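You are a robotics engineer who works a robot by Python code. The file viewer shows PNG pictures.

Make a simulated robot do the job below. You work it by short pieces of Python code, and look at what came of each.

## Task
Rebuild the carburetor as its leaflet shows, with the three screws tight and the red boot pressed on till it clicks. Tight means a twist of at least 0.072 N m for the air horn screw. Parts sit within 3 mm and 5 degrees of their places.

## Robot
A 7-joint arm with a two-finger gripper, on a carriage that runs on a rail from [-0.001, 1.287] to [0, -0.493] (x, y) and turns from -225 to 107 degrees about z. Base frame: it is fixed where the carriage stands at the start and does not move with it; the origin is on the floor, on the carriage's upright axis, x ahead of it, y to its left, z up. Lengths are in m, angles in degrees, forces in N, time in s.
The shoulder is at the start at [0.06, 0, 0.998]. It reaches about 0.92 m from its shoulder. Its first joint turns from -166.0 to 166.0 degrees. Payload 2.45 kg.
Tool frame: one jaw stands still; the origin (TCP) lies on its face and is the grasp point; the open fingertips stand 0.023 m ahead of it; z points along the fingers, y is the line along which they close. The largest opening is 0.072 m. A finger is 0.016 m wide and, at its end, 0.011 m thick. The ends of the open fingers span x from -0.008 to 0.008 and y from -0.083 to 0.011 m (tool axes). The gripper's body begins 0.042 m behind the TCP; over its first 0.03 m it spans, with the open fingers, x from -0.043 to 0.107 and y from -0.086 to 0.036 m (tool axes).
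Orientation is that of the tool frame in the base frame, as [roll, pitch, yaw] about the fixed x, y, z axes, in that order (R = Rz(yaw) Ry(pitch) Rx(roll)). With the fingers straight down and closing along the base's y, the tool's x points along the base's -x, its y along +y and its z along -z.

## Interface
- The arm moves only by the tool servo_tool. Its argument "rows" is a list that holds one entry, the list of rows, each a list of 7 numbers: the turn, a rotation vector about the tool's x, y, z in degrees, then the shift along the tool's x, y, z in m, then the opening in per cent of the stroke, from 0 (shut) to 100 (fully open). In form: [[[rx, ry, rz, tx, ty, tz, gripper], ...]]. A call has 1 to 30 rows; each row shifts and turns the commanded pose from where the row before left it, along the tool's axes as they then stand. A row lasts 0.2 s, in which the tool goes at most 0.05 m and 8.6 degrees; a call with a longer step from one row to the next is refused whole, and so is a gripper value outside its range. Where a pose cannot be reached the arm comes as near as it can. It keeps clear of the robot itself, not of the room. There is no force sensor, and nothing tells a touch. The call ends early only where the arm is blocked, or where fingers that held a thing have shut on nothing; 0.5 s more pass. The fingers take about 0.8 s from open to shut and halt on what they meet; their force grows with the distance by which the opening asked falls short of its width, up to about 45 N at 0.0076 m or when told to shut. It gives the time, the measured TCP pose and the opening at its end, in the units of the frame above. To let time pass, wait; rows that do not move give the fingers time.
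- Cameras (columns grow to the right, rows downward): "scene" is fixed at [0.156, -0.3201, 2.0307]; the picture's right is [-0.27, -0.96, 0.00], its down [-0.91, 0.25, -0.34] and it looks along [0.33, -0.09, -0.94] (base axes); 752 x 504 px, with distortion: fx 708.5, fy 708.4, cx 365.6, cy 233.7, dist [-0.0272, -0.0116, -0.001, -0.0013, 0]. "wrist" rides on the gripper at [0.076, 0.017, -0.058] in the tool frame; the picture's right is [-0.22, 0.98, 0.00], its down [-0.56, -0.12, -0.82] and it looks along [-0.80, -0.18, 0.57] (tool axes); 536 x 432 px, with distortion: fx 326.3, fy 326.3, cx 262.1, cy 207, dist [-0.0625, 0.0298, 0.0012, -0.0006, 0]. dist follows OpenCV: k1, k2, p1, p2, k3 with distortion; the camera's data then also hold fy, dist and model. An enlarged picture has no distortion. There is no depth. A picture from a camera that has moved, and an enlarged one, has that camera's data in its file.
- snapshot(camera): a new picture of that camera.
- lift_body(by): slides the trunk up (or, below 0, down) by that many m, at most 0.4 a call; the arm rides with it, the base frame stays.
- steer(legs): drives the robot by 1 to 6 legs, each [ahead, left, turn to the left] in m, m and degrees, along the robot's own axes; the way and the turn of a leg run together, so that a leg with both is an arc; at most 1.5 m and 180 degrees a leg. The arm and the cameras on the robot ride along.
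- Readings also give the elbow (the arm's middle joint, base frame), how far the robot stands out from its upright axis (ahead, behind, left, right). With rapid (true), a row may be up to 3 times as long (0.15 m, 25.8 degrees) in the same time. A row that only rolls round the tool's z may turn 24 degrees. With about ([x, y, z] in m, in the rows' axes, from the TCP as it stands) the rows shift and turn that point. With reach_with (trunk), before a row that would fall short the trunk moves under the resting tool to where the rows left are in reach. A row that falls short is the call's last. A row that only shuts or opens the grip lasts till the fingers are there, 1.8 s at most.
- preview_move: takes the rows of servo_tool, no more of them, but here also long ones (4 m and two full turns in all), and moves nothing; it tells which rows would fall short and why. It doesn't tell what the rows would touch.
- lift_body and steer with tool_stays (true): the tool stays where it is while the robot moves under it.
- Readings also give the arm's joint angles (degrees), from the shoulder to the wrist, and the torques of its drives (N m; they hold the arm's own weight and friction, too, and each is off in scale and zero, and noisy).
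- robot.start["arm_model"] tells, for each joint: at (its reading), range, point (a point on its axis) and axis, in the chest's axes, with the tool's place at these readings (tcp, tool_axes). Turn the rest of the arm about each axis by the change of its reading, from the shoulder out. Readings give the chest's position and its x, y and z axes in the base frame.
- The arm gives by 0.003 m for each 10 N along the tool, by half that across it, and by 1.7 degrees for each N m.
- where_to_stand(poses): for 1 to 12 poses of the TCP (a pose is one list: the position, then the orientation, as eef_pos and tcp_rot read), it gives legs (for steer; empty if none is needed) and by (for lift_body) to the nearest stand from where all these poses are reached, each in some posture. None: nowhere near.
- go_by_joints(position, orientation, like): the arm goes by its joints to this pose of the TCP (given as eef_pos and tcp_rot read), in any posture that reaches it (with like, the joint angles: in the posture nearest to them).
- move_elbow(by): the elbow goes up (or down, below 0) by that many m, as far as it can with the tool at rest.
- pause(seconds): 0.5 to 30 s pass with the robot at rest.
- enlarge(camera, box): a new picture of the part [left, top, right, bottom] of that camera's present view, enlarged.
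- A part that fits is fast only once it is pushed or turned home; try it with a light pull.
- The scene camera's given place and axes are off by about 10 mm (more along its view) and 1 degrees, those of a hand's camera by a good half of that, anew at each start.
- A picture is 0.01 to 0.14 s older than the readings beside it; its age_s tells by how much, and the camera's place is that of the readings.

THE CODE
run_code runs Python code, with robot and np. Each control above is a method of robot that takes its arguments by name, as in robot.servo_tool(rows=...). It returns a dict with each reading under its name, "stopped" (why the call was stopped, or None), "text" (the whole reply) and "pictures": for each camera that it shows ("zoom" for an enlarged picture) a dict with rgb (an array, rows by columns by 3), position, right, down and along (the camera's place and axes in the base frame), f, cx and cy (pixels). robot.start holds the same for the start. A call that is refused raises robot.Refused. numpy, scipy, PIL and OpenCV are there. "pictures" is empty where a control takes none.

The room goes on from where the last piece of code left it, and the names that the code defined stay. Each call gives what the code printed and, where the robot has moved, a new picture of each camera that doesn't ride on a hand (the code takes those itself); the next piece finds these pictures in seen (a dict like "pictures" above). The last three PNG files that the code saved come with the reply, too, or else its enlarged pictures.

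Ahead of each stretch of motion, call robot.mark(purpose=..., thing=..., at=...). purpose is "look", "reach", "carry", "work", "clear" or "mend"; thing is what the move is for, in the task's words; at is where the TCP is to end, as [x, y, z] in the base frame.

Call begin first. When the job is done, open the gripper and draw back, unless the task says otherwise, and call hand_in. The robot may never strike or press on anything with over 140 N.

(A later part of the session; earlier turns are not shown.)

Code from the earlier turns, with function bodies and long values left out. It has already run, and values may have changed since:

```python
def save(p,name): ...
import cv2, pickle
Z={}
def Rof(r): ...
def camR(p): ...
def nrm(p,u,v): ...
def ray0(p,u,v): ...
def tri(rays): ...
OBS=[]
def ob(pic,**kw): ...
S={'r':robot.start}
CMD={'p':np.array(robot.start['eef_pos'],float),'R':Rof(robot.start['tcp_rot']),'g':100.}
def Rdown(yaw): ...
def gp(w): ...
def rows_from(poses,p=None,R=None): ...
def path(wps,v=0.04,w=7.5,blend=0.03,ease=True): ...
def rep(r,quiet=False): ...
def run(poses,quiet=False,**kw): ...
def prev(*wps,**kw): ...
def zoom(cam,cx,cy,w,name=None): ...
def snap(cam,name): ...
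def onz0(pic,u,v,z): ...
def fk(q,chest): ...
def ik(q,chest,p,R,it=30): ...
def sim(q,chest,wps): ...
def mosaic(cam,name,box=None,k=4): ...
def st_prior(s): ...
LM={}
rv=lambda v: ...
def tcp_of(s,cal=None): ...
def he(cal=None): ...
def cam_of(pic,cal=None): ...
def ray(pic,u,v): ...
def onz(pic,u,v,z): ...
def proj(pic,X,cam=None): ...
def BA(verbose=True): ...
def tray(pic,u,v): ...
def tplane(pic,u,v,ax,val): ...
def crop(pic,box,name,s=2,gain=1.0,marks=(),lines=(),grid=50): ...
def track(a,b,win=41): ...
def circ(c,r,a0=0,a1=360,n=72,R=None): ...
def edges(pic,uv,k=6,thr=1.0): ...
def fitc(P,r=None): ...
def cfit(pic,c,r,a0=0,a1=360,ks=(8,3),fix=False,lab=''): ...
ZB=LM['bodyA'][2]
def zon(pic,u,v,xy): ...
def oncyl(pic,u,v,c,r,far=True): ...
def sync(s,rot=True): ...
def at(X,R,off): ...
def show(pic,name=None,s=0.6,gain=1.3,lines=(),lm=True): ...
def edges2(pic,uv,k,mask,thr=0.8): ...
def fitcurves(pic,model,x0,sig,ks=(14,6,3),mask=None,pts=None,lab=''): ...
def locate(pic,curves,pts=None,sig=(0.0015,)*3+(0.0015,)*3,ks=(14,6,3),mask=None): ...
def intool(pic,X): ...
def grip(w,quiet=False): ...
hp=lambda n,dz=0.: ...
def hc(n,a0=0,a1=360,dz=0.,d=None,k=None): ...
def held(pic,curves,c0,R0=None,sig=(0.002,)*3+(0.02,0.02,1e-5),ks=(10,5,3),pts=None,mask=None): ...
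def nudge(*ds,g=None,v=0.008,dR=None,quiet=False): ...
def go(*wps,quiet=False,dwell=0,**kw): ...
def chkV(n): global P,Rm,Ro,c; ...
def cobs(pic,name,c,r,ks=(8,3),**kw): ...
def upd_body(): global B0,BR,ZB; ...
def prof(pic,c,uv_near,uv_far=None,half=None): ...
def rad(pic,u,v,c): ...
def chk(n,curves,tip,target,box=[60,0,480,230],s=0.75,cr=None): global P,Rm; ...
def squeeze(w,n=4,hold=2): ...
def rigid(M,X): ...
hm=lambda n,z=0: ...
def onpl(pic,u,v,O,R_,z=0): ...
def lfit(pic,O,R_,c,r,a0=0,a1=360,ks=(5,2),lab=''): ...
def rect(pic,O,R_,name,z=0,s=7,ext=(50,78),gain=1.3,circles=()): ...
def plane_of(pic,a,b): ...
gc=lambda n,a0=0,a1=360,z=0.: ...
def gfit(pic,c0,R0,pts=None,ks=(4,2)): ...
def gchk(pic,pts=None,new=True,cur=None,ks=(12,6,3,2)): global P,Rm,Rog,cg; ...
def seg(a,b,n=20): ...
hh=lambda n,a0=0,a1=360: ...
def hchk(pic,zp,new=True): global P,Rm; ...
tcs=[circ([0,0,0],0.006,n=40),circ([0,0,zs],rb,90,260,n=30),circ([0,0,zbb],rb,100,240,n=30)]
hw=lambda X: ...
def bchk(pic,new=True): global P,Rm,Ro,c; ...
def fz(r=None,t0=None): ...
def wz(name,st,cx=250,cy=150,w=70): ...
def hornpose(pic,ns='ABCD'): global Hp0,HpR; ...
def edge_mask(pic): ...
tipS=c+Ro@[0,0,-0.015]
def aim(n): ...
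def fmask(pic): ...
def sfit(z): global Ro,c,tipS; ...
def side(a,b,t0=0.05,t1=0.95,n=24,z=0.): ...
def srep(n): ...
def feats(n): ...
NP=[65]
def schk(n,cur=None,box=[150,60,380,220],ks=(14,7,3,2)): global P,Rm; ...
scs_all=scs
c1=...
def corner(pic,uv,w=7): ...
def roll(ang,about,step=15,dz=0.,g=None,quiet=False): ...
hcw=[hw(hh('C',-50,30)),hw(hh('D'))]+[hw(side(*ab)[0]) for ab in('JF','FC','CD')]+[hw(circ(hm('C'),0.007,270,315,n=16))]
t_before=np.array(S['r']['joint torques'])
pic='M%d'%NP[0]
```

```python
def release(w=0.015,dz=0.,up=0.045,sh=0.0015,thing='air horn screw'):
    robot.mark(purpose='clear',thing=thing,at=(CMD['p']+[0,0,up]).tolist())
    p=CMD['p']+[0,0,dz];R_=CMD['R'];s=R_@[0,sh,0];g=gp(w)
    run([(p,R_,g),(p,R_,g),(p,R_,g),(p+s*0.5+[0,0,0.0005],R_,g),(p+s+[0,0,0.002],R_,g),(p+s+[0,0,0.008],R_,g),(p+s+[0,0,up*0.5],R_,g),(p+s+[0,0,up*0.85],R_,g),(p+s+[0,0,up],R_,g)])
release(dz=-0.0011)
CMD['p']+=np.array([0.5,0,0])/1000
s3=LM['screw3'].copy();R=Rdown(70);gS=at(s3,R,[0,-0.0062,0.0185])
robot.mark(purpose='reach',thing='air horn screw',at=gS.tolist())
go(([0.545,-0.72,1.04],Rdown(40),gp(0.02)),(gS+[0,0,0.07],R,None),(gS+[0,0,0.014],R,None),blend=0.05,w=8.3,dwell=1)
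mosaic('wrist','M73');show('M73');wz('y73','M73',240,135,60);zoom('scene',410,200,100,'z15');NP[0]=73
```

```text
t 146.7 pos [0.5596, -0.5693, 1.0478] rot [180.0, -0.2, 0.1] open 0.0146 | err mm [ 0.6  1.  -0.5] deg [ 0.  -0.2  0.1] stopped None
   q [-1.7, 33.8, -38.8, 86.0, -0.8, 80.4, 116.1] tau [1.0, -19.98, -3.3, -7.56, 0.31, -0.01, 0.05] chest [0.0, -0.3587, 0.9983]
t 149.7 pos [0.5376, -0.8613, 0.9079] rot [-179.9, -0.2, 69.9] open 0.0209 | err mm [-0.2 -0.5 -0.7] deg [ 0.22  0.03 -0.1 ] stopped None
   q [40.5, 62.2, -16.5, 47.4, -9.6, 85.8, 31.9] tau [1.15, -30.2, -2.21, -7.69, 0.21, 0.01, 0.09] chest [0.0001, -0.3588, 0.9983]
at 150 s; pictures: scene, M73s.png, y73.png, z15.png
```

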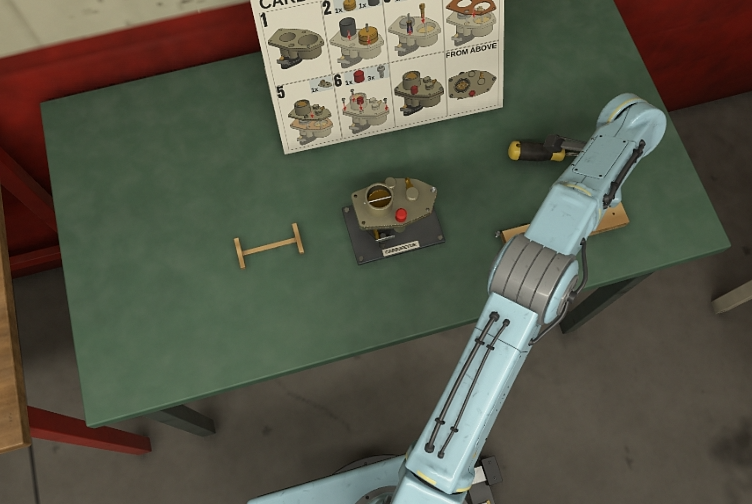

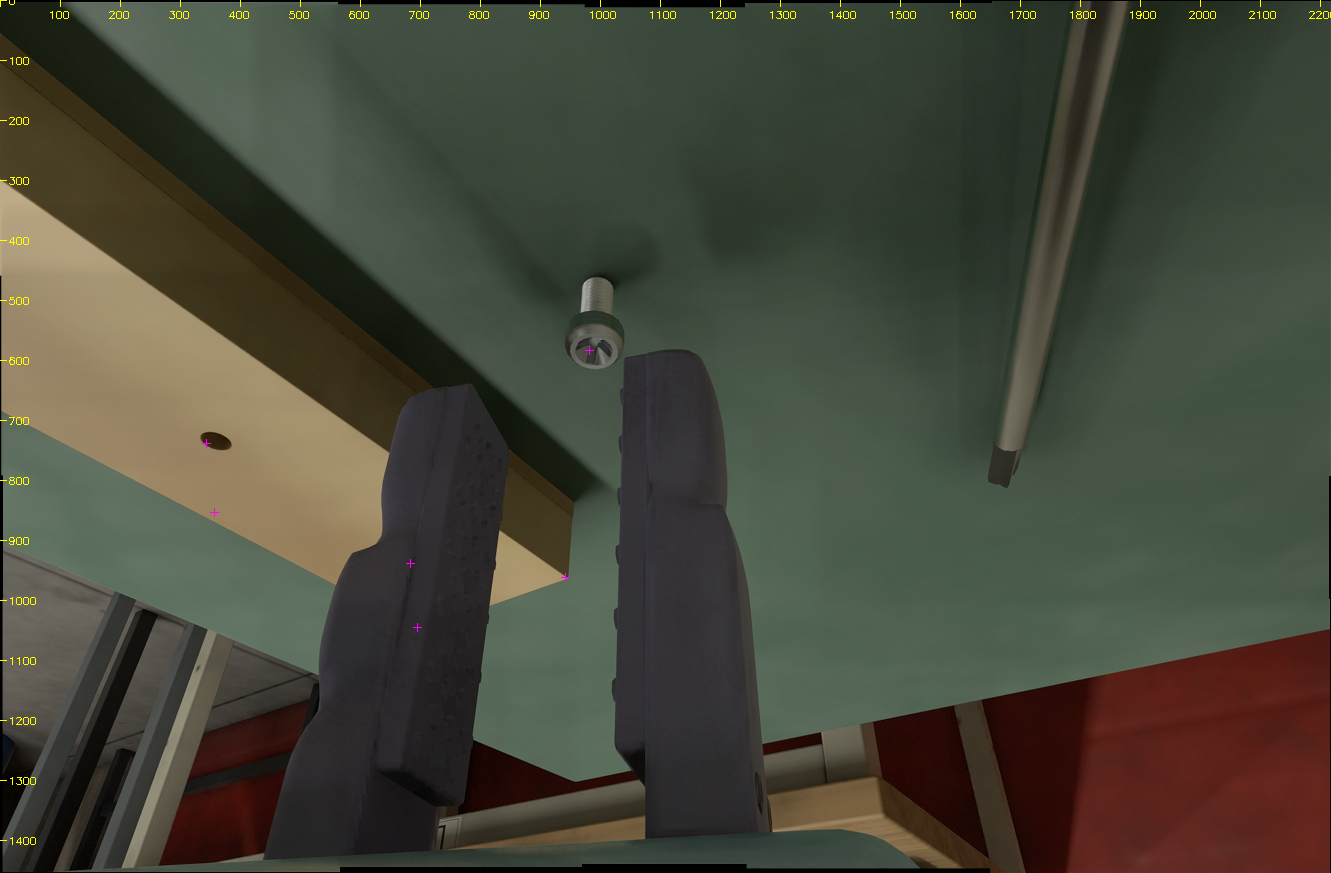

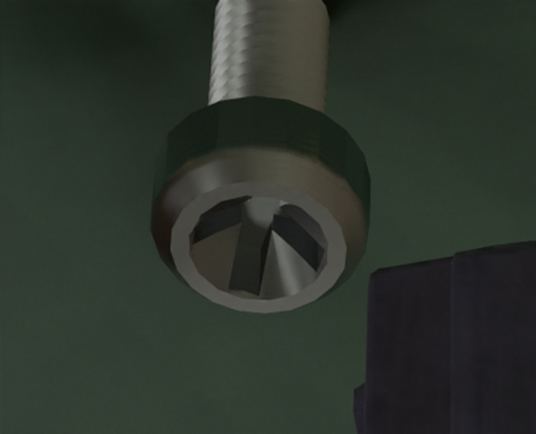

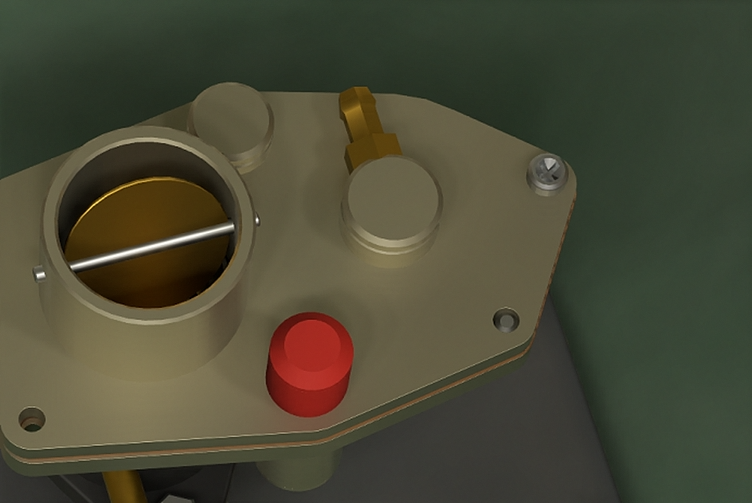

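```python
def headz(n,z=0.0145,name='zh'):
    u,v=proj('S0',hp(n,z));zoom('scene',u,v,30,name)
    c_,r_=cfit(name,hp(n,z),0.0029,ks=(8,4,3),lab='head '+n);zz=zon(name,*proj(name,c_),hp(n))-ZB
    print('   head top over flange %.2f'%(zz*1000),'side offset %.2f'%rad(name,*proj(name,c_),hp(n)));return zz
headz('C')
zoom('scene',396,200,100,'z16');hornpose('z16','ABD')
scs=scs_all
cobs('y73','screw3',onz('y73',258,247,s3[2]),0.00364,ks=(6,3));cobs('M73','blk5',onz('M73',360,735,LM['blk5'][2]),0.0024,ks=(5,2));ob('M73',blkFR=(946,962))
BA(False);upd_body();hornpose('z16','ABD');s3=LM['screw3'].copy();print(s3,intool('M73',s3))
c,Ro,L=held('M73',scs,intool('M73',s3),sig=(0.001,0.001,0.0006,0.003,0.003,1e-5),ks=(3,2),mask=edge_mask('M73'))
wz('y73t','M73',405,188,40);
```

```text
head C zh [ 559.6  -564.79  985.38] D 6.50 n 56 res 0.041
   head top over flange 13.66 side offset 0.13
horn A z16 [-23.43  60.11   0.  ] D 5.68 n 72 res 0.010
horn B z16 [24.54 59.96  0.  ] D 5.69 n 72 res 0.013
horn D z16 [-28.87 -45.79   0.  ] D 5.71 n 72 res 0.039
[0.3108 0.0526 7.6   ] [-0.     -0.     -0.2325] 6.085177184498223e-05
screw3 y73 [ 532.49 -859.19  876.05] D 7.23 n 72 res 0.012
blk5 M73 [ 471.56 -837.86  881.08] D 4.65 n 72 res 0.003
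rms px 19.50 he [ 4.53  3.93  0.4  -0.13 -0.02  0.11] +- [0.24 0.18 0.2  0.05 0.06 0.06]
scene [-7.19 -2.55  5.16 -0.69 -0.18 -0.18] +- [1.76 1.55 1.12 0.08 0.09 0.05]
  outlier ('w3', 'dowel', 108.5, 364) [0.1 2.2]
  outlier ('M1', 'dowel', 630, 954) [0.1 2.3]
  outlier ('M73', 'blk5', np.float64(359.3831702918611), np.float64(734.65451091898)) [318.8 205.2]
[ 0.5601 -0.5008  0.9711] -0.040783743176004805 scale 0.9994718434567514
horn A z16 [-23.45  60.12   0.  ] D 5.69 n 72 res 0.007
horn B z16 [24.53 59.95  0.  ] D 5.69 n 72 res 0.013
horn D z16 [-28.89 -45.76   0.  ] D 5.72 n 72 res 0.032
[0.2925 0.0636 7.6   ] [ 0.      0.     -0.2397] 7.504111611243992e-05
[ 0.5324 -0.8589  0.8762] [ 0.0017 -0.0053  0.0309]
held fit [(32, 0.23), (32, 0.48), (29, 0.25), (24, 0.22)] sd [0.23 0.08 0.27 2.56 2.52 0.01]
  in tool [ 1.5  -5.31 31.13] tilt [-0.07  0.1  -0.  ]
at 150 s; pictures: zh.png, z16.png, y73t.png
```

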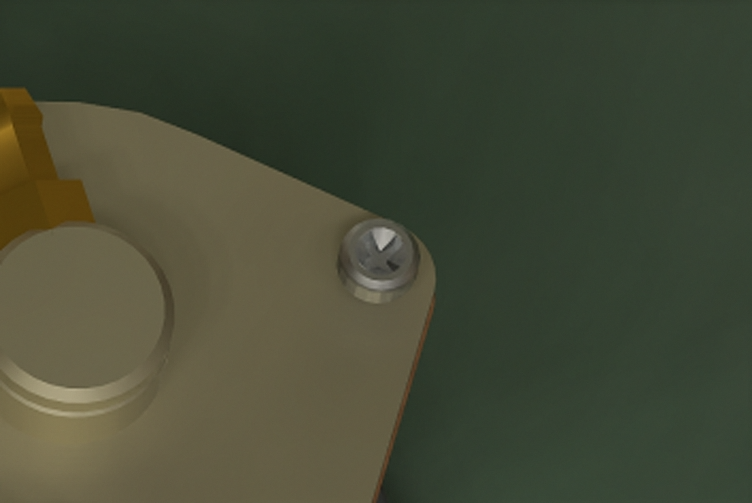

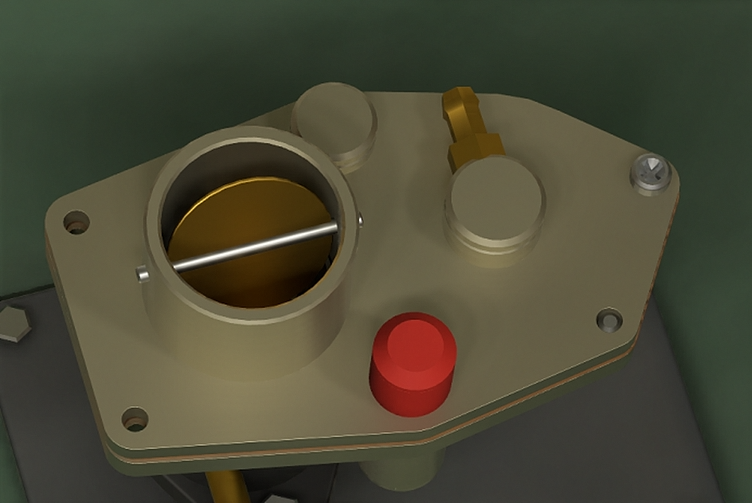

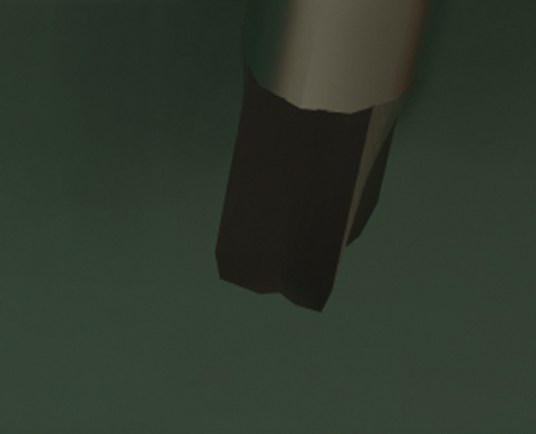

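```python
OBS[:]=[(o[0],'blk4',o[2],o[3]) if (o[0]=='M73' and o[1]=='blk5') else o for o in OBS]
BA(False);upd_body();hornpose('z16','ABD');s3=LM['screw3'].copy();print(s3,intool('M73',s3))
sync('M73',rot=False)
nudge(R@[1.3,0.2,4],R@[0,0,8.2],v=0.004,g=gp(0.015))
def sview(z0=0.0188,y0=-0.0053,x0=0.,hint=None,sig=(0.002,0.002,0.0006,0.003,0.003,1e-5)):
    global c,Ro,tipS
    if hint is None:
        NP[0]+=1;mosaic('wrist','M%d'%NP[0],[190,100,320,205]);wz('y%d'%NP[0],'M%d'%NP[0],245,152,70)
    z='y%d'%NP[0];m=edge_mask(z);best=None
    g=cv2.GaussianBlur(Z[z]['rgb'].astype(np.float32),(0,0),1.2);G=np.sqrt((cv2.Sobel(g,-1,1,0)**2+cv2.Sobel(g,-1,0,1)**2).sum(2));G=np.minimum(G,25)*(m==0)
    X=np.vstack(scs)@Rdown(180)
    for dx in np.arange(-3,3,0.08):
        for dy in np.arange(-2.5,2.5,0.06):
            q=np.clip(proj(z,X+[x0+dx/1000,y0+dy/1000,z0],he()).round().astype(int),0,[535,432]);s=G[q[:,1],q[:,0]].sum()
            if best is None or s>best[0]: best=(s,dx,dy)
    c,Ro,L=held(z,scs,[x0+best[1]/1000,y0+best[2]/1000,z0],sig=sig,ks=(5,3),mask=m);tipS=c+Ro@[0,0,-0.015]
    show(z,s=1.3,gain=1.5,lm=False,lines=L)
sview()
```

```text
rms px 0.38 he [ 4.58  3.9   0.4  -0.14  0.04  0.13] +- [0.24 0.18 0.2  0.05 0.06 0.06]
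scene [-6.4  -2.68  6.06 -0.68 -0.12 -0.18] +- [1.75 1.55 1.11 0.08 0.09 0.05]
  outlier ('w3', 'dowel', 108.5, 364) [0.1 2.2]
  outlier ('M1', 'dowel', 630, 954) [0.1 2.3]
[ 0.5601 -0.501   0.9708] -0.05319756583325604 scale 1.0003905267307907
horn A z16 [-23.43  60.14   0.  ] D 5.69 n 72 res 0.010
horn B z16 [24.55 59.99  0.  ] D 5.69 n 72 res 0.013
horn D z16 [-28.88 -45.82   0.  ] D 5.72 n 72 res 0.040
[0.3157 0.0638 7.6   ] [ 0.      0.     -0.2307] 3.2217968272936684e-05
[ 0.5319 -0.859   0.8761] [ 0.0008 -0.0057  0.0322]
sync M73 true-cmd mm [-0.73 -0.94 -0.31] deg [ 0.18  0.16 -0.06]
t 151.0 pos [0.5383, -0.8583, 0.8977] rot [180.0, -0.1, 69.8] open 0.0147 | err mm [0.6 2.3 1.7] deg [ 0.09 -0.03 -0.2 ] stopped None
   q [40.2, 62.5, -16.3, 48.9, -8.7, 83.5, 32.8] tau [0.91, -30.71, -1.8, -7.07, 0.25, -0.13, 0.09] chest [0.0001, -0.3587, 0.9983]
held fit [(25, 0.38), (26, 0.48), (22, 0.37), (24, 0.22)] sd [0.17 0.06 0.17 2.17 2.14 0.01]
  in tool [-0.78 -4.71 19.3 ] tilt [-0.03  0.1  -0.  ]
at 151 s; pictures: scene, y74.png, y74s.png
```

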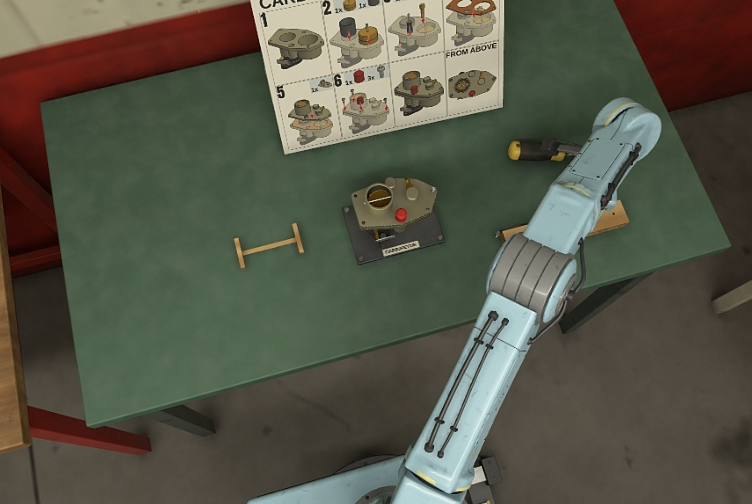

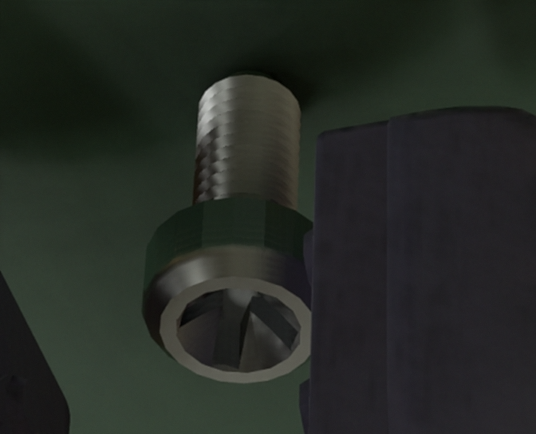

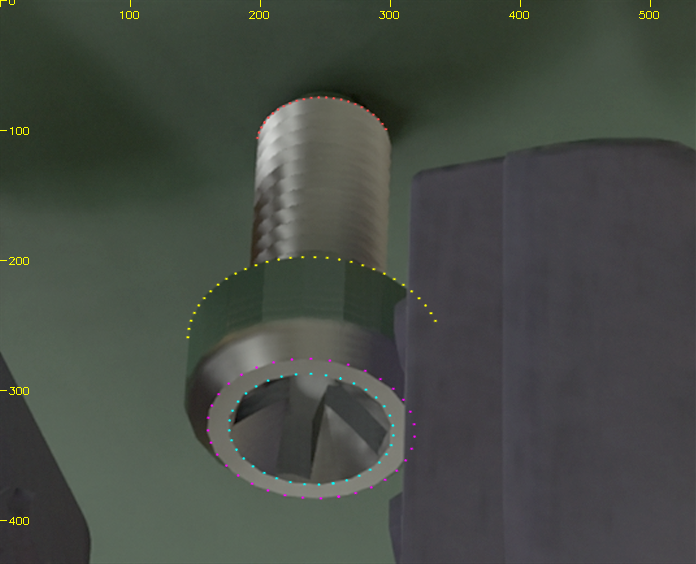

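```python
p=CMD['p']-[0,0,0.001]
run([(p,CMD['R'],gp(w)) for w in(0.015,0.015,0.012,0.010,0.008,0.006,0.004)])
sview(c[2]-0.001,-0.0035,c[0],sig=(0.001,0.001,0.0006,0.04,0.02,1e-5))
```

```text
t 153.4 pos [0.5384, -0.8589, 0.8973] rot [180.0, -0.1, 69.8] open 0.0074 | err mm [0.7 1.7 2.3] deg [ 0.09 -0.03 -0.2 ] stopped None
   q [40.2, 62.5, -16.3, 49.0, -8.7, 83.3, 32.8] tau [0.77, -30.03, -1.76, -7.43, 0.24, -0.03, 0.12] chest [0.0001, -0.3587, 0.9983]
held fit [(20, 0.25), (18, 0.29), (16, 0.37), (23, 0.19)] sd [0.25 0.1  0.25 3.86 3.88 0.01]
  in tool [-0.82 -3.2  18.62] tilt [-0.3   0.09 -0.  ]
at 153 s; pictures: scene, y75.png, y75s.png
```

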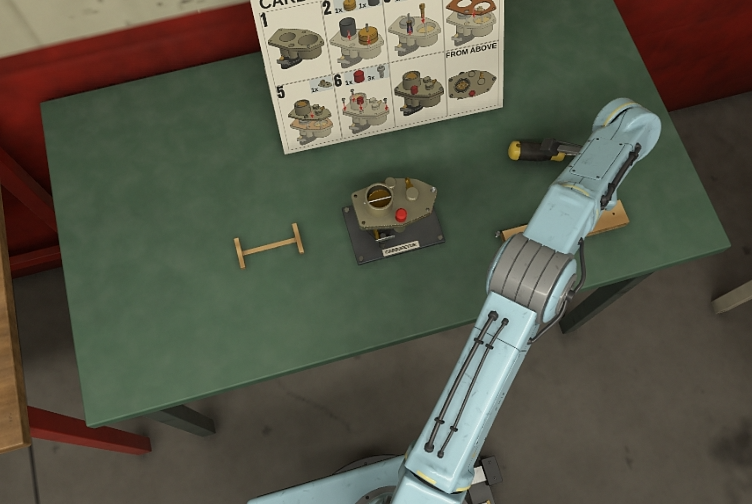

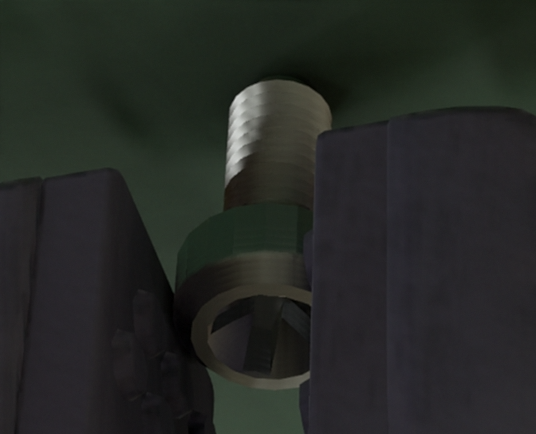

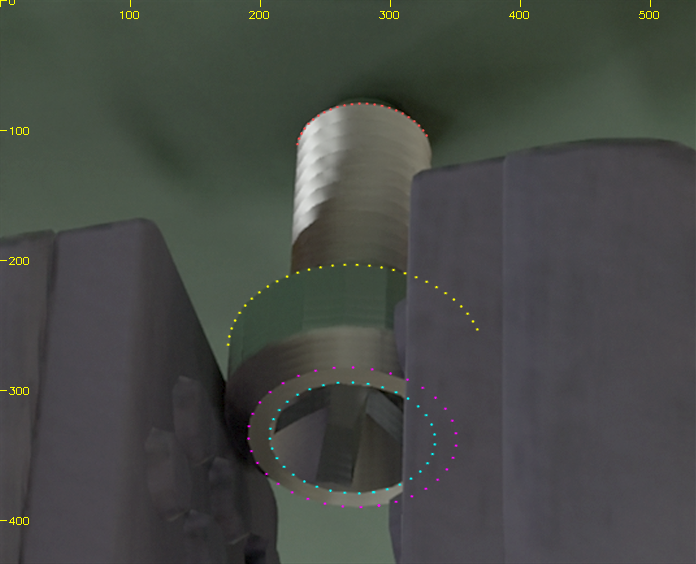

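```python
BIAS=np.array([-0.0003,-0.0001,0.0003])
R=Rdown(80);tS=at(aim('B')-[0,0,0.0075],R,tipS+BIAS)
robot.mark(purpose='carry',thing='air horn screw',at=tS.tolist())
go((CMD['p']+[0,0,0.05],None,None),([0.58,-0.64,1.065],Rdown(76),None),([tS[0]+0.002,tS[1]+0.002,1.07],R,None),(tS+[0,0,0.013],R,None),blend=0.02,v=0.035,dwell=1)
NP[0]+=1;pic='M%d'%NP[0];mosaic('wrist',pic,[60,0,480,260]);wz('y%d'%NP[0],pic,245,140,80)
hcw=[hw(hh('B',0,170)),hw(hh('A'))]+[hw(side(*ab)[0]) for ab in('AB','BJ')]+[hw(circ(hm('B'),0.007,10,90,n=16))]
P,Rm=locate(pic,hcw[:2],ks=(25,12,5,2));sfit('y%d'%NP[0]);e=srep('B')
show(pic,s=0.7,lm=False,lines=[proj(pic,c_) for c_ in hcw])
```

```text
t 157.6 pos [0.5897, -0.4397, 1.0191] rot [179.9, -0.2, 79.9] open 0.0074 | err mm [1.9 0.8 1.3] deg [ 0.18 -0.13 -0.1 ] stopped None
   q [-1.2, 30.6, -14.6, 90.3, -10.7, 70.8, 64.5] tau [0.77, -21.12, -1.36, -7.27, 0.41, -0.06, 0.16] chest [0.0001, -0.3587, 0.9988]
locate fit [(24, 0.25), (24, 0.27)] sd [0.11 0.16 0.21 1.5  1.34 1.2 ]
  TCP [ 589.14 -440.32 1018.13] [-179.98   -0.34   79.91] vs reading [-0.31 -0.51 -0.21] [ 0.   -0.03 -0.04] vs cmd [1.32 0.18 0.35]
held fit [(12, 0.28), (11, 0.46), (18, 0.38), (22, 0.22)] sd [0.17 0.07 0.18 3.7  3.17 0.01]
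  in tool [-0.79 -3.21 18.6 ] tilt [ 0.04 -0.04 -0.  ]
tip - horn hole [1.2  0.7  6.16] tip - body hole [ 1.76  0.67 13.76] axis [-0.0053 -0.0061  1.    ]
at 158 s; pictures: scene, y76.png, M76s.png
```

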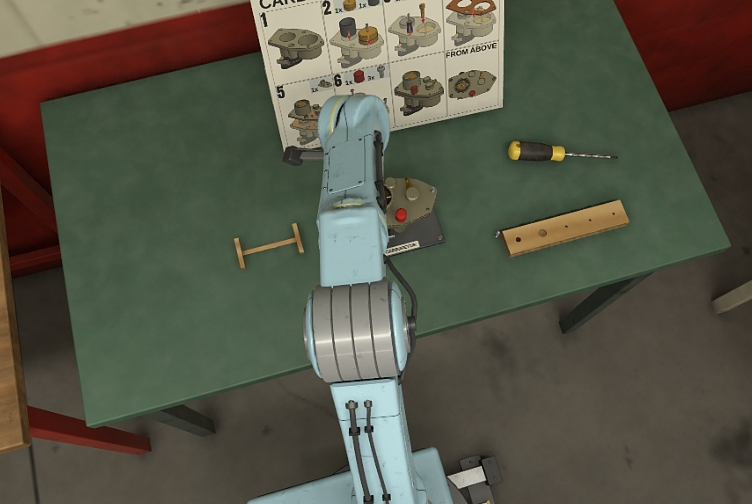

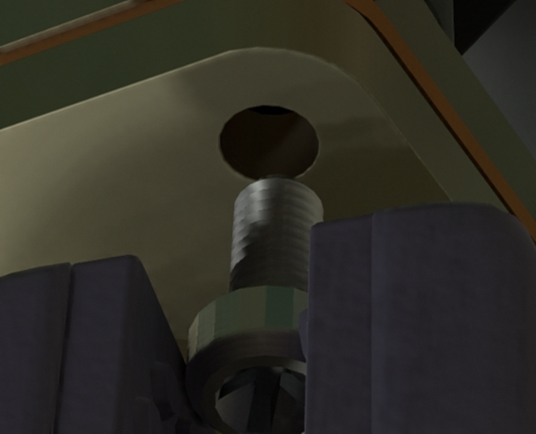

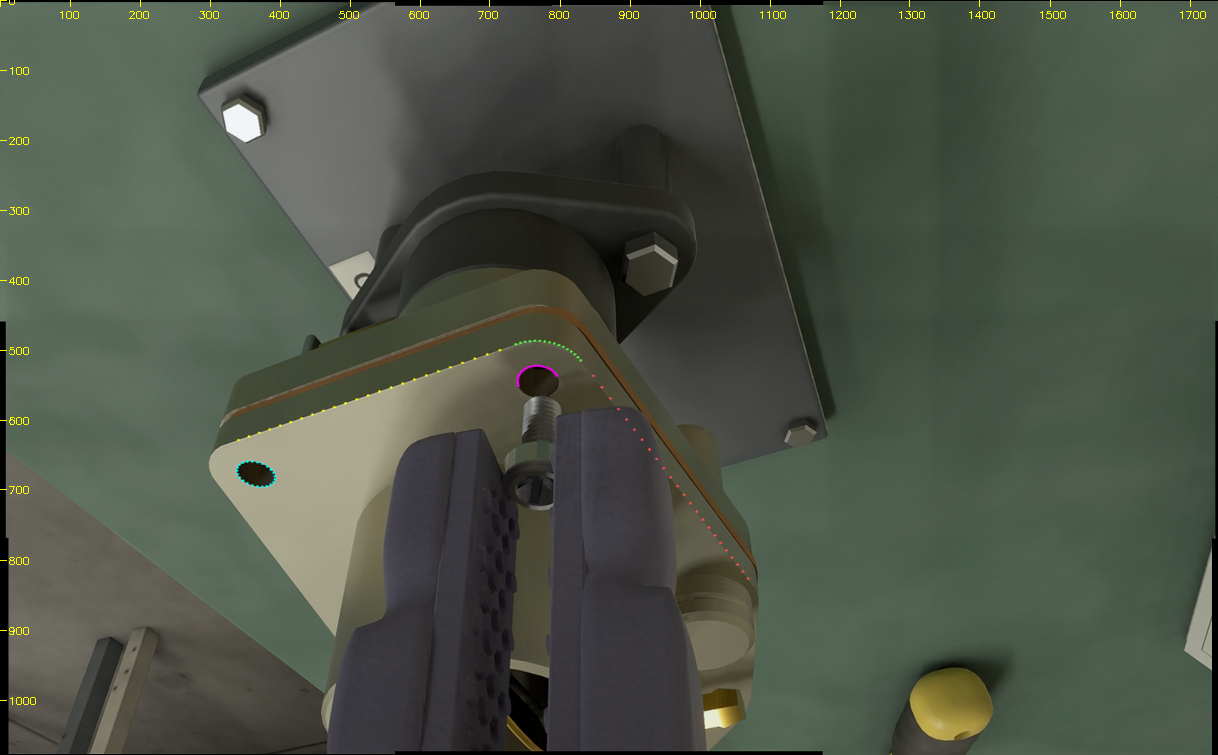

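```python
hcw=[hw(hh('B',30,130)),hw(hh('A'))]+[hw(side(*ab)[0]) for ab in('AB',)]+[hw(circ(hm('B'),0.007,30,90,n=16)),hw(side('P','A',0.4,0.95)[0])]
nudge([-1.3,-0.25,-2.5],[0,0,-2.3],v=0.0015)
e=schk('B',box=[110,60,360,220])
```

```text
t 158.8 pos [0.5872, -0.4397, 1.0149] rot [179.9, -0.2, 79.9] open 0.0074 | err mm [0.7 1.1 1.9] deg [ 0.18 -0.13 -0.1 ] stopped None
   q [-1.3, 30.6, -14.6, 91.3, -10.3, 69.7, 64.7] tau [0.35, -22.14, -1.08, -6.9, 0.32, -0.09, 0.04] chest [0.0, -0.3588, 0.9988]
locate fit [(24, 0.12), (24, 0.48), (24, 0.03), (16, 0.24), (24, 0.22)] sd [0.1  0.12 0.16 0.98 0.88 0.81]
  TCP [ 586.89 -439.71 1013.8 ] [-179.9    -0.31   79.85] vs reading [ 0.17  0.19 -0.06] [-0.   -0.01 -0.03] vs cmd [0.38 1.05 0.82]
held fit [(20, 0.45), (16, 0.45), (18, 0.34), (23, 0.2)] sd [0.16 0.06 0.16 3.58 3.18 0.01]
  in tool [-0.8  -3.21 18.66] tilt [-0.01 -0.07 -0.  ]
tip - horn hole [-1.09  1.28  1.79] tip - body hole [-0.53  1.24  9.39] axis [-0.0039 -0.0045  1.    ]
at 159 s; pictures: scene, y77.png, M77s.png
```

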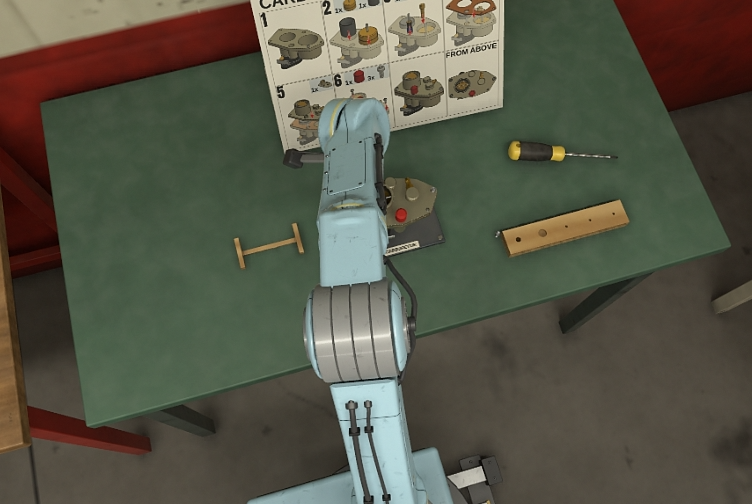

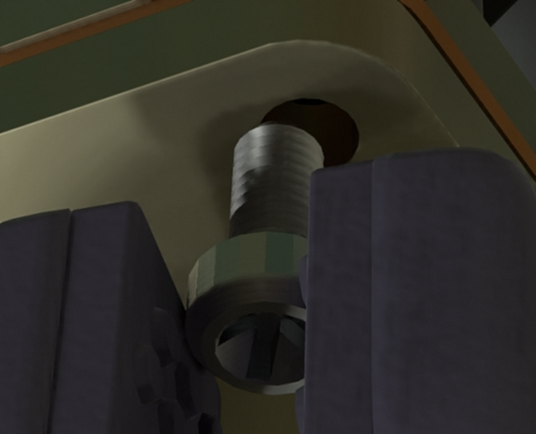

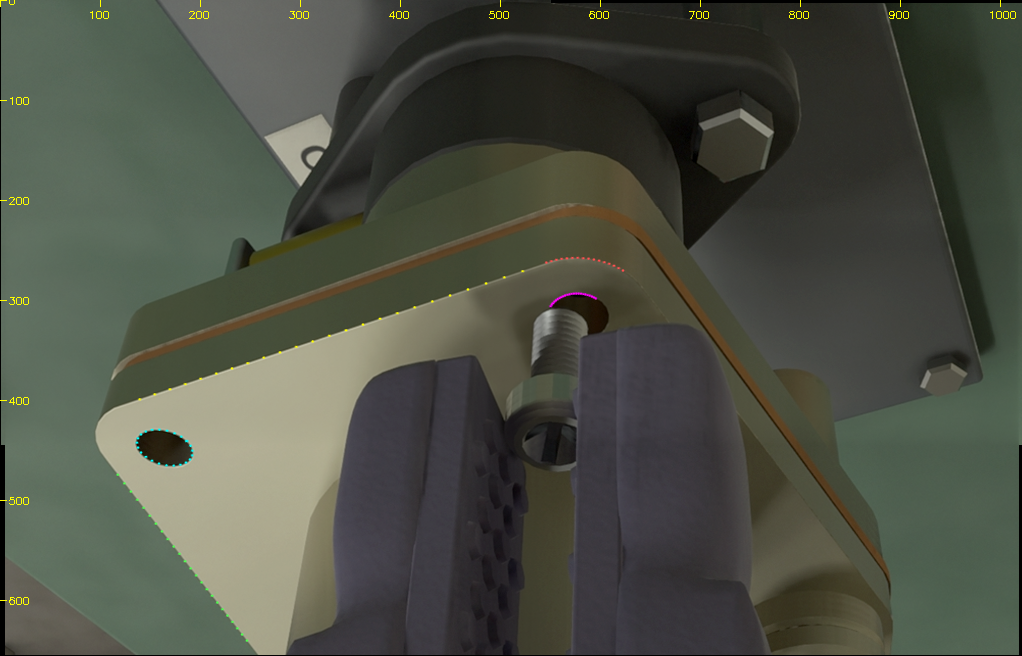

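```python
nudge([0.55,-0.8,-1.0],v=0.0007)
e=schk('B',box=[110,60,360,220])
```

```text
t 159.9 pos [0.5872, -0.4411, 1.0128] rot [179.9, -0.2, 79.9] open 0.0074 | err mm [0.1 0.5 0.8] deg [ 0.18 -0.13 -0.1 ] stopped None
   q [-1.2, 30.7, -14.6, 91.2, -10.2, 69.6, 64.7] tau [1.16, -21.11, -1.05, -7.36, 0.16, 0.05, -0.05] chest [0.0001, -0.3588, 0.9988]
locate fit [(21, 0.2), (24, 0.67), (24, 0.03), (16, 0.25), (24, 0.19)] sd [0.12 0.12 0.17 0.98 0.89 0.84]
  TCP [ 587.46 -440.33 1012.72] [-179.94   -0.34   79.89] vs reading [ 0.88  0.77 -0.01] [-0.01 -0.01 -0.04] vs cmd [0.4  1.22 0.74]
held fit [(19, 0.46), (16, 0.48), (18, 0.44), (23, 0.24)] sd [0.16 0.06 0.16 3.56 3.19 0.01]
  in tool [-0.84 -3.22 18.69] tilt [ 0.02  0.07 -0.  ]
tip - horn hole [-0.51  0.64  0.67] tip - body hole [0.05 0.61 8.27] axis [-0.0046 -0.0062  1.    ]
at 160 s; pictures: scene, y78.png, M78s.png
```

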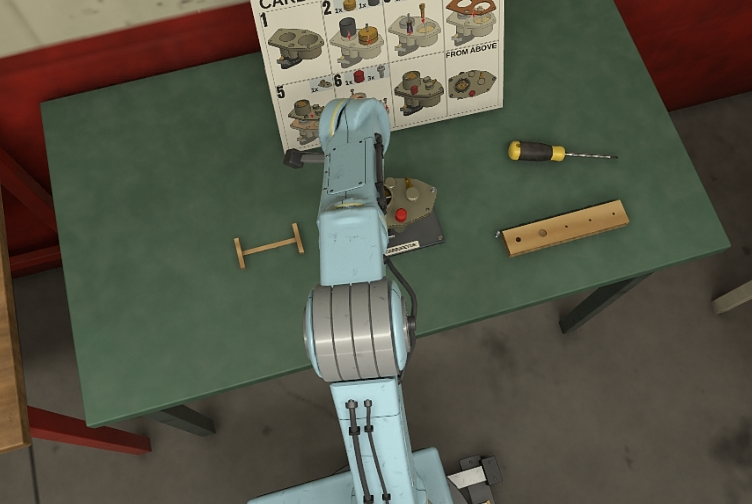

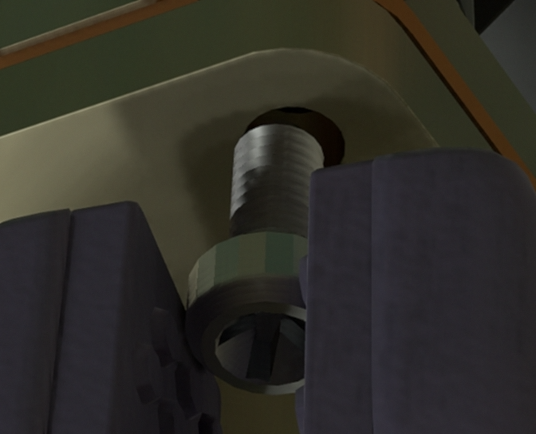

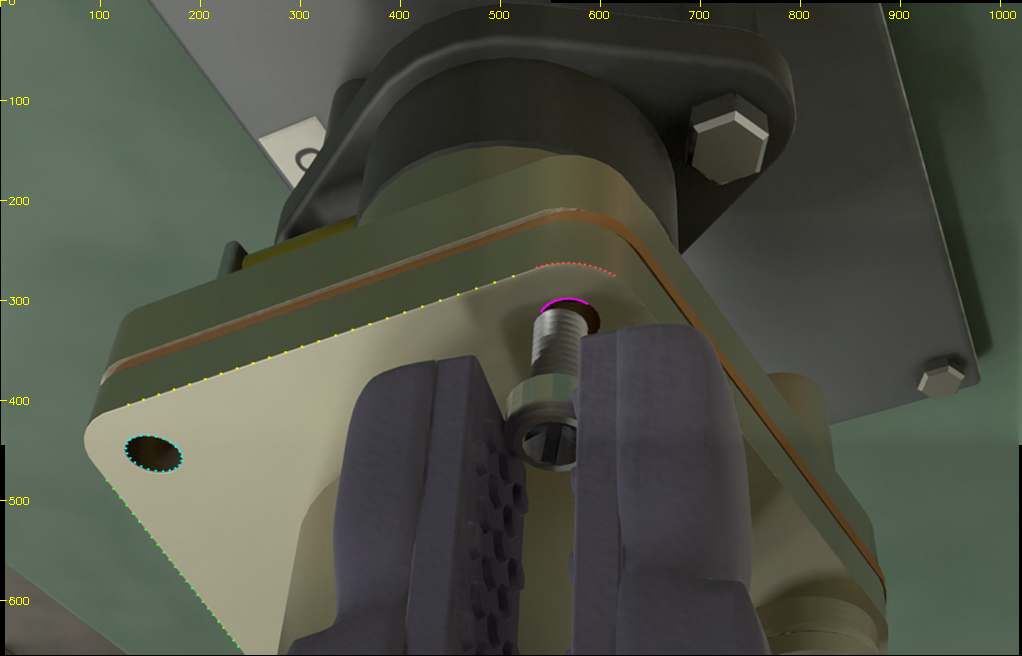

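```python
tau0=np.array([0.8,-21.5,-1.15,-7.2,0.3,-0.03,0.05])
nudge([0.2,-0.45,-0.4],[0,0,-4.2],v=0.0012)
scs=scs_all[:3]
e=schk('B',box=[110,60,360,220]);print(fz())
```

```text
t 161.4 pos [0.5883, -0.4412, 1.0087] rot [180.0, 0.2, 79.9] open 0.0074 | err mm [1.  0.8 1.3] deg [-0.2   0.03 -0.1 ] stopped None
   q [-1.3, 31.1, -14.8, 91.6, -10.1, 68.7, 65.0] tau [0.66, -21.03, -1.94, -7.2, 0.19, -0.15, 0.04] chest [0.0001, -0.3587, 0.9988]
locate fit [(19, 0.26), (24, 1.13), (23, 0.25), (16, 0.26), (19, 0.22)] sd [0.12 0.12 0.15 0.98 0.9  0.88]
  TCP [ 588.22 -440.8  1007.81] [-179.9     0.11   79.81] vs reading [ 0.2   1.06 -0.64] [-0.   -0.05 -0.07] vs cmd [0.95 1.2  0.43]
held fit [(18, 0.25), (15, 0.51), (18, 0.25)] sd [0.18 0.07 0.17 8.26 6.7  0.01]
  in tool [-0.81 -3.21 18.67] tilt [-0.07  0.26 -0.  ]
tip - horn hole [ 0.22  0.01 -4.21] tip - body hole [ 0.78 -0.03  3.39] axis [-0.0045 -0.0027  1.    ]
0.2703418182089825
at 161 s; pictures: scene, y79.png, M79s.png
```

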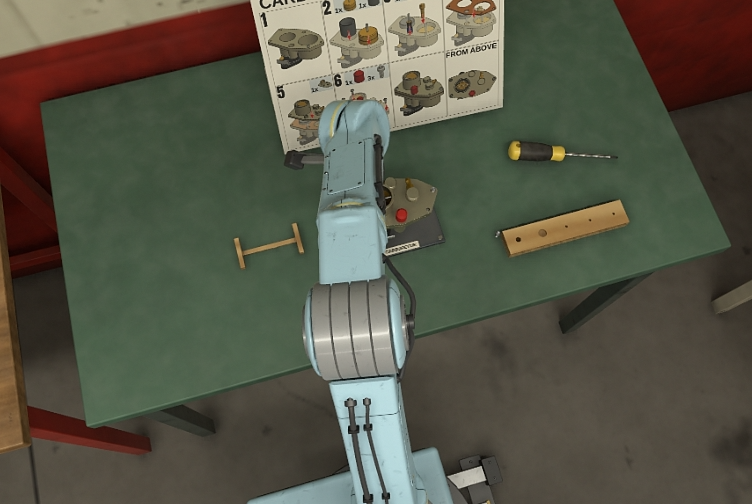

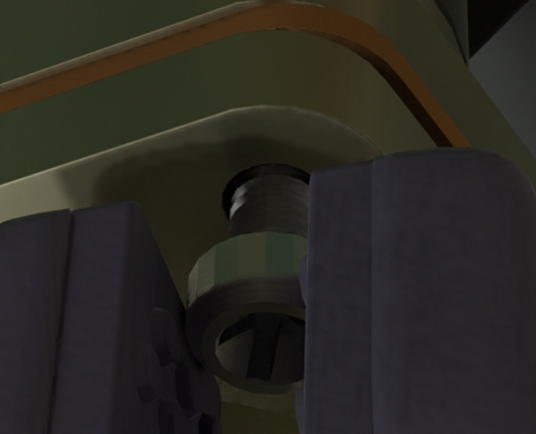

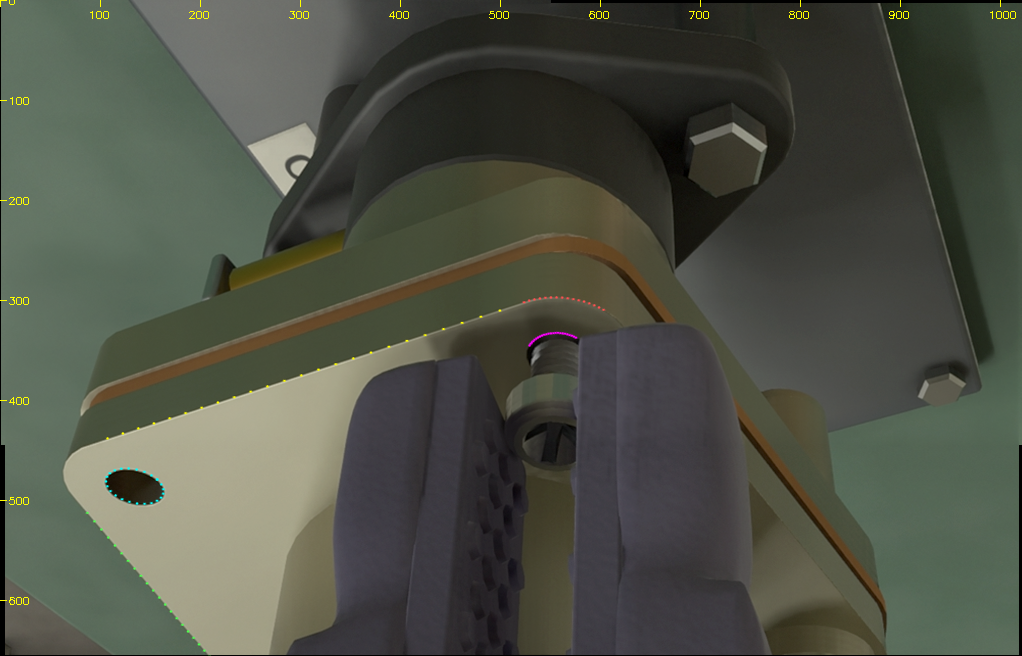

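```python
nudge([-0.3,0.1,-4.6],v=0.0012)
e=schk('B',box=[110,60,360,220]);print(fz())
```

```text
t 162.7 pos [0.5882, -0.4411, 1.0062] rot [179.9, 0.2, 79.9] open 0.0075 | err mm [1.2 0.8 3.4] deg [-0.21 -0.06 -0.1 ] stopped None
   q [-1.4, 31.2, -14.7, 91.8, -9.8, 68.1, 65.2] tau [0.76, -19.3, -1.58, -5.46, 0.14, 0.37, 0.08] chest [0.0, -0.3588, 0.9989]
locate fit [(17, 0.43), (24, 0.93), (16, 0.24), (9, 0.27), (16, 0.3)] sd [0.17 0.16 0.2  0.99 0.9  0.89]
  TCP [ 588.23 -440.64 1005.28] [179.91   0.09  79.9 ] vs reading [ 0.61  1.2  -0.47] [-0.   -0.03 -0.05] vs cmd [1.27 1.27 2.5 ]
held fit [(7, 0.92), (7, 0.93), (5, 0.97)] sd [0.19 0.08 0.18 9.26 9.35 0.01]
  in tool [-0.88 -3.14 18.66] tilt [-0.    0.05  0.  ]
tip - horn hole [ 0.4   0.1  -6.75] tip - body hole [0.96 0.06 0.85] axis [-0.0081 -0.0033  1.    ]
4.837776988628775
at 163 s; pictures: scene, y80.png, M80s.png
```

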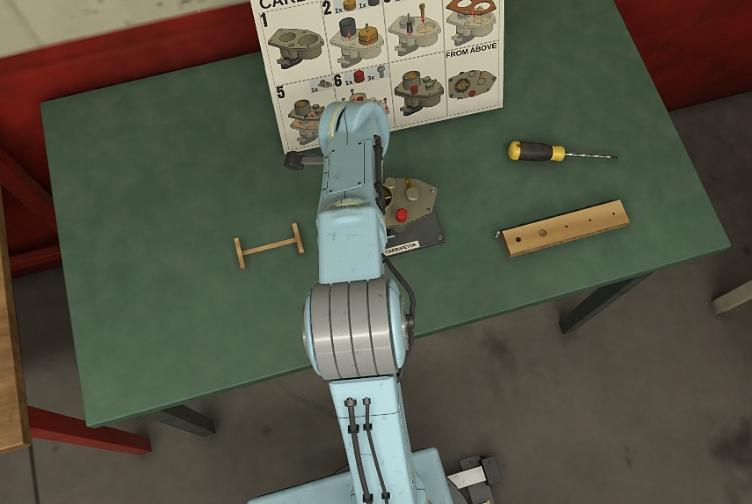

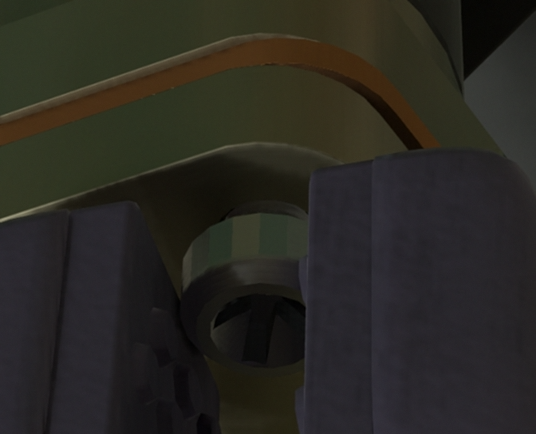

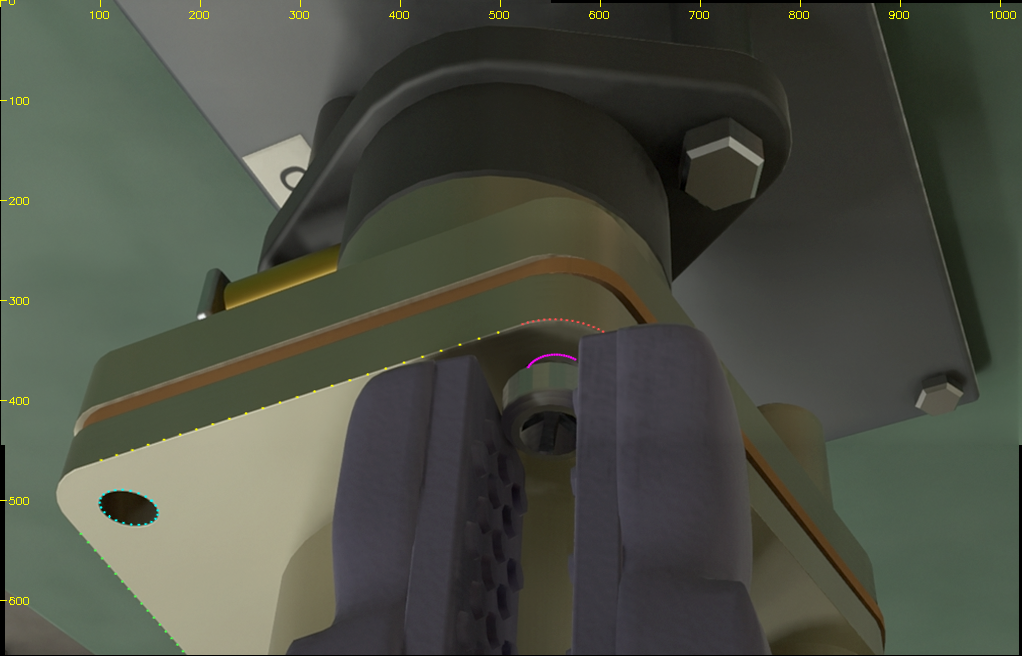

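```python
robot.mark(purpose='work',thing='air horn screw',at=CMD['p'].tolist())
roll(50,[-0.0002,-0.0033,0.0],step=10)
NP[0]+=1;mosaic('wrist','M%d'%NP[0],[110,60,360,220]);wz('ya','M%d'%NP[0],245,148,80)
t_before=np.array(S['r']['joint torques'])
nudge([0,0,3.1],v=0.002)
NP[0]+=1;mosaic('wrist','M%d'%NP[0],[110,60,360,220]);wz('yb','M%d'%NP[0],245,148,80);print(fz(t0=t_before))
```

```text
t 164.3 pos [0.5857, -0.4425, 1.0057] rot [-180.0, -0.1, 30.0] open 0.0081 | err mm [0.2 1.8 2.9] deg [ 0.05 -0.09 -0.  ] stopped None
   q [-8.9, 32.6, -26.8, 92.0, -2.6, 69.5, 107.9] tau [0.59, -18.82, -2.38, -3.89, 0.18, 0.72, 0.04] chest [0.0002, -0.3588, 0.9984]
t 165.1 pos [0.5858, -0.4425, 1.0057] rot [-179.9, 0.0, 30.1] open 0.0081 | err mm [ 0.3  1.8 -0.2] deg [0.09 0.05 0.1 ] stopped None
   q [-8.9, 32.7, -26.8, 91.9, -2.7, 69.8, 107.8] tau [0.91, -22.12, -3.01, -6.96, 0.18, 0.28, 0.04] chest [0.0004, -0.3588, 0.9983]
-8.415720191677957
at 165 s; pictures: scene, ya.png, yb.png
```

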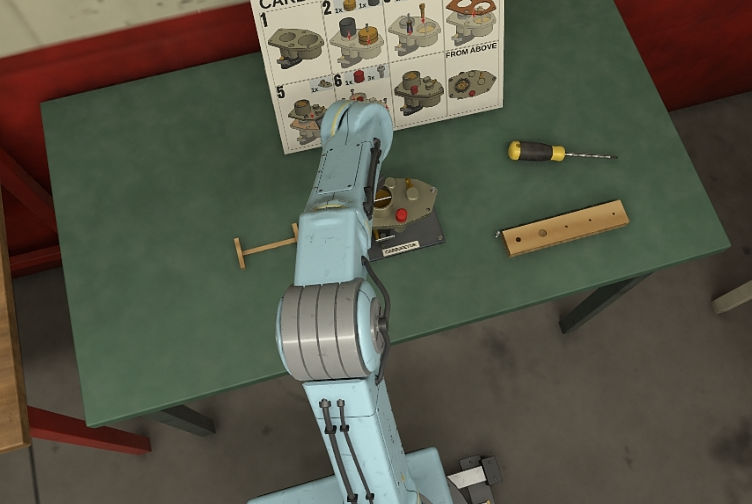

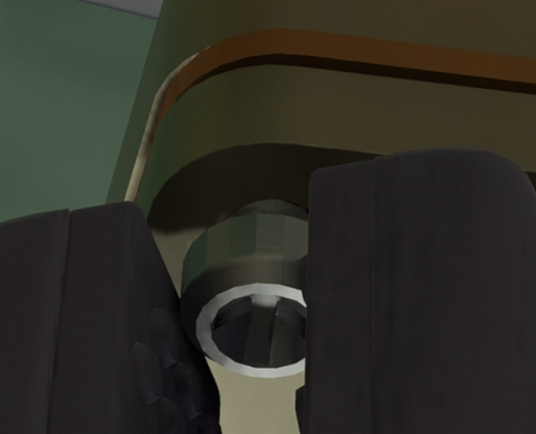

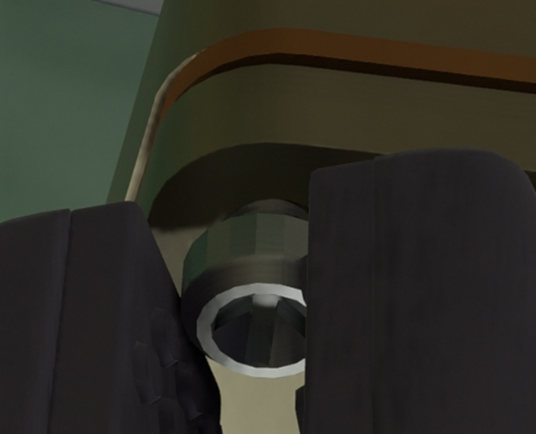

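```python
import inspect
print({k:np.round(v,4).tolist() for k,v in LM.items()})
show('M73',s=0.6,gain=1.4)
show('MS',s=0.45,gain=1.3)
print(BIAS)
```

```text
{'blk1': [0.4699, -0.7028, 0.8808], 'blk2': [0.4698, -0.7477, 0.8808], 'blk3': [0.4698, -0.7928, 0.8808], 'blk4': [0.4698, -0.8378, 0.8807], 'blk5': [0.4698, -0.8826, 0.8808], 'blkFL': [0.4917, -0.681, 0.8808], 'blkNL': [0.4479, -0.6808, 0.8808], 'bodyA': [0.5361, -0.441, 0.9708], 'bodyB': [0.5842, -0.441, 0.9708], 'bodyC': [0.5601, -0.565, 0.9708], 'bodyJ': [0.5892, -0.501, 0.9708], 'bodyP': [0.5291, -0.5009, 0.9707], 'boltFL': [0.6072, -0.4308, 0.8727], 'boltNL': [0.5133, -0.4309, 0.8726], 'boltNR': [0.5129, -0.575, 0.8727], 'boottop': [0.5549, -0.6332, 0.8809], 'dowel': [0.5313, -0.5471, 0.9773], 'floatpin': [0.4557, -0.2565, 0.9108], 'gA': [0.6148, -0.3866, 0.8661], 'gB': [0.5819, -0.3938, 0.871], 'gpump': [0.6481, -0.4182, 0.8647], 'hornA': [0.7761, -0.2113, 0.8664], 'hornB': [0.7287, -0.204, 0.8664], 'hornC': [0.7715, -0.0847, 0.8664], 'hornD': [0.7973, -0.1072, 0.8664], 'horncap': [0.7343, -0.1435, 0.8729], 'horntop': [0.7573, -0.176, 0.8997], 'jettop': [0.3981, -0.5913, 0.8987], 'lab1': [0.5071, -0.5354, 0.8691], 'lab2': [0.5191, -0.5355, 0.8691], 'lab3': [0.519, -0.4706, 0.8691], 'lab4': [0.5073, -0.4704, 0.8691], 'plungtop': [0.505, -0.828, 0.9143], 'screw1': [0.6243, -0.585, 0.8761], 'screw2': [0.4919, -0.6737, 0.8761], 'screw3': [0.5319, -0.859, 0.8761], 'venttop': [0.5986, -0.1448, 0.894], 'gC': [0.685, -0.466, 0.864], 'blkFR': [0.4918, -0.9048, 0.8804], 'blkNR': [0.4481, -0.9049, 0.88]}
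[-0.0003 -0.0001  0.0003]
at 165 s; pictures: M73s.png, MSs.png
```

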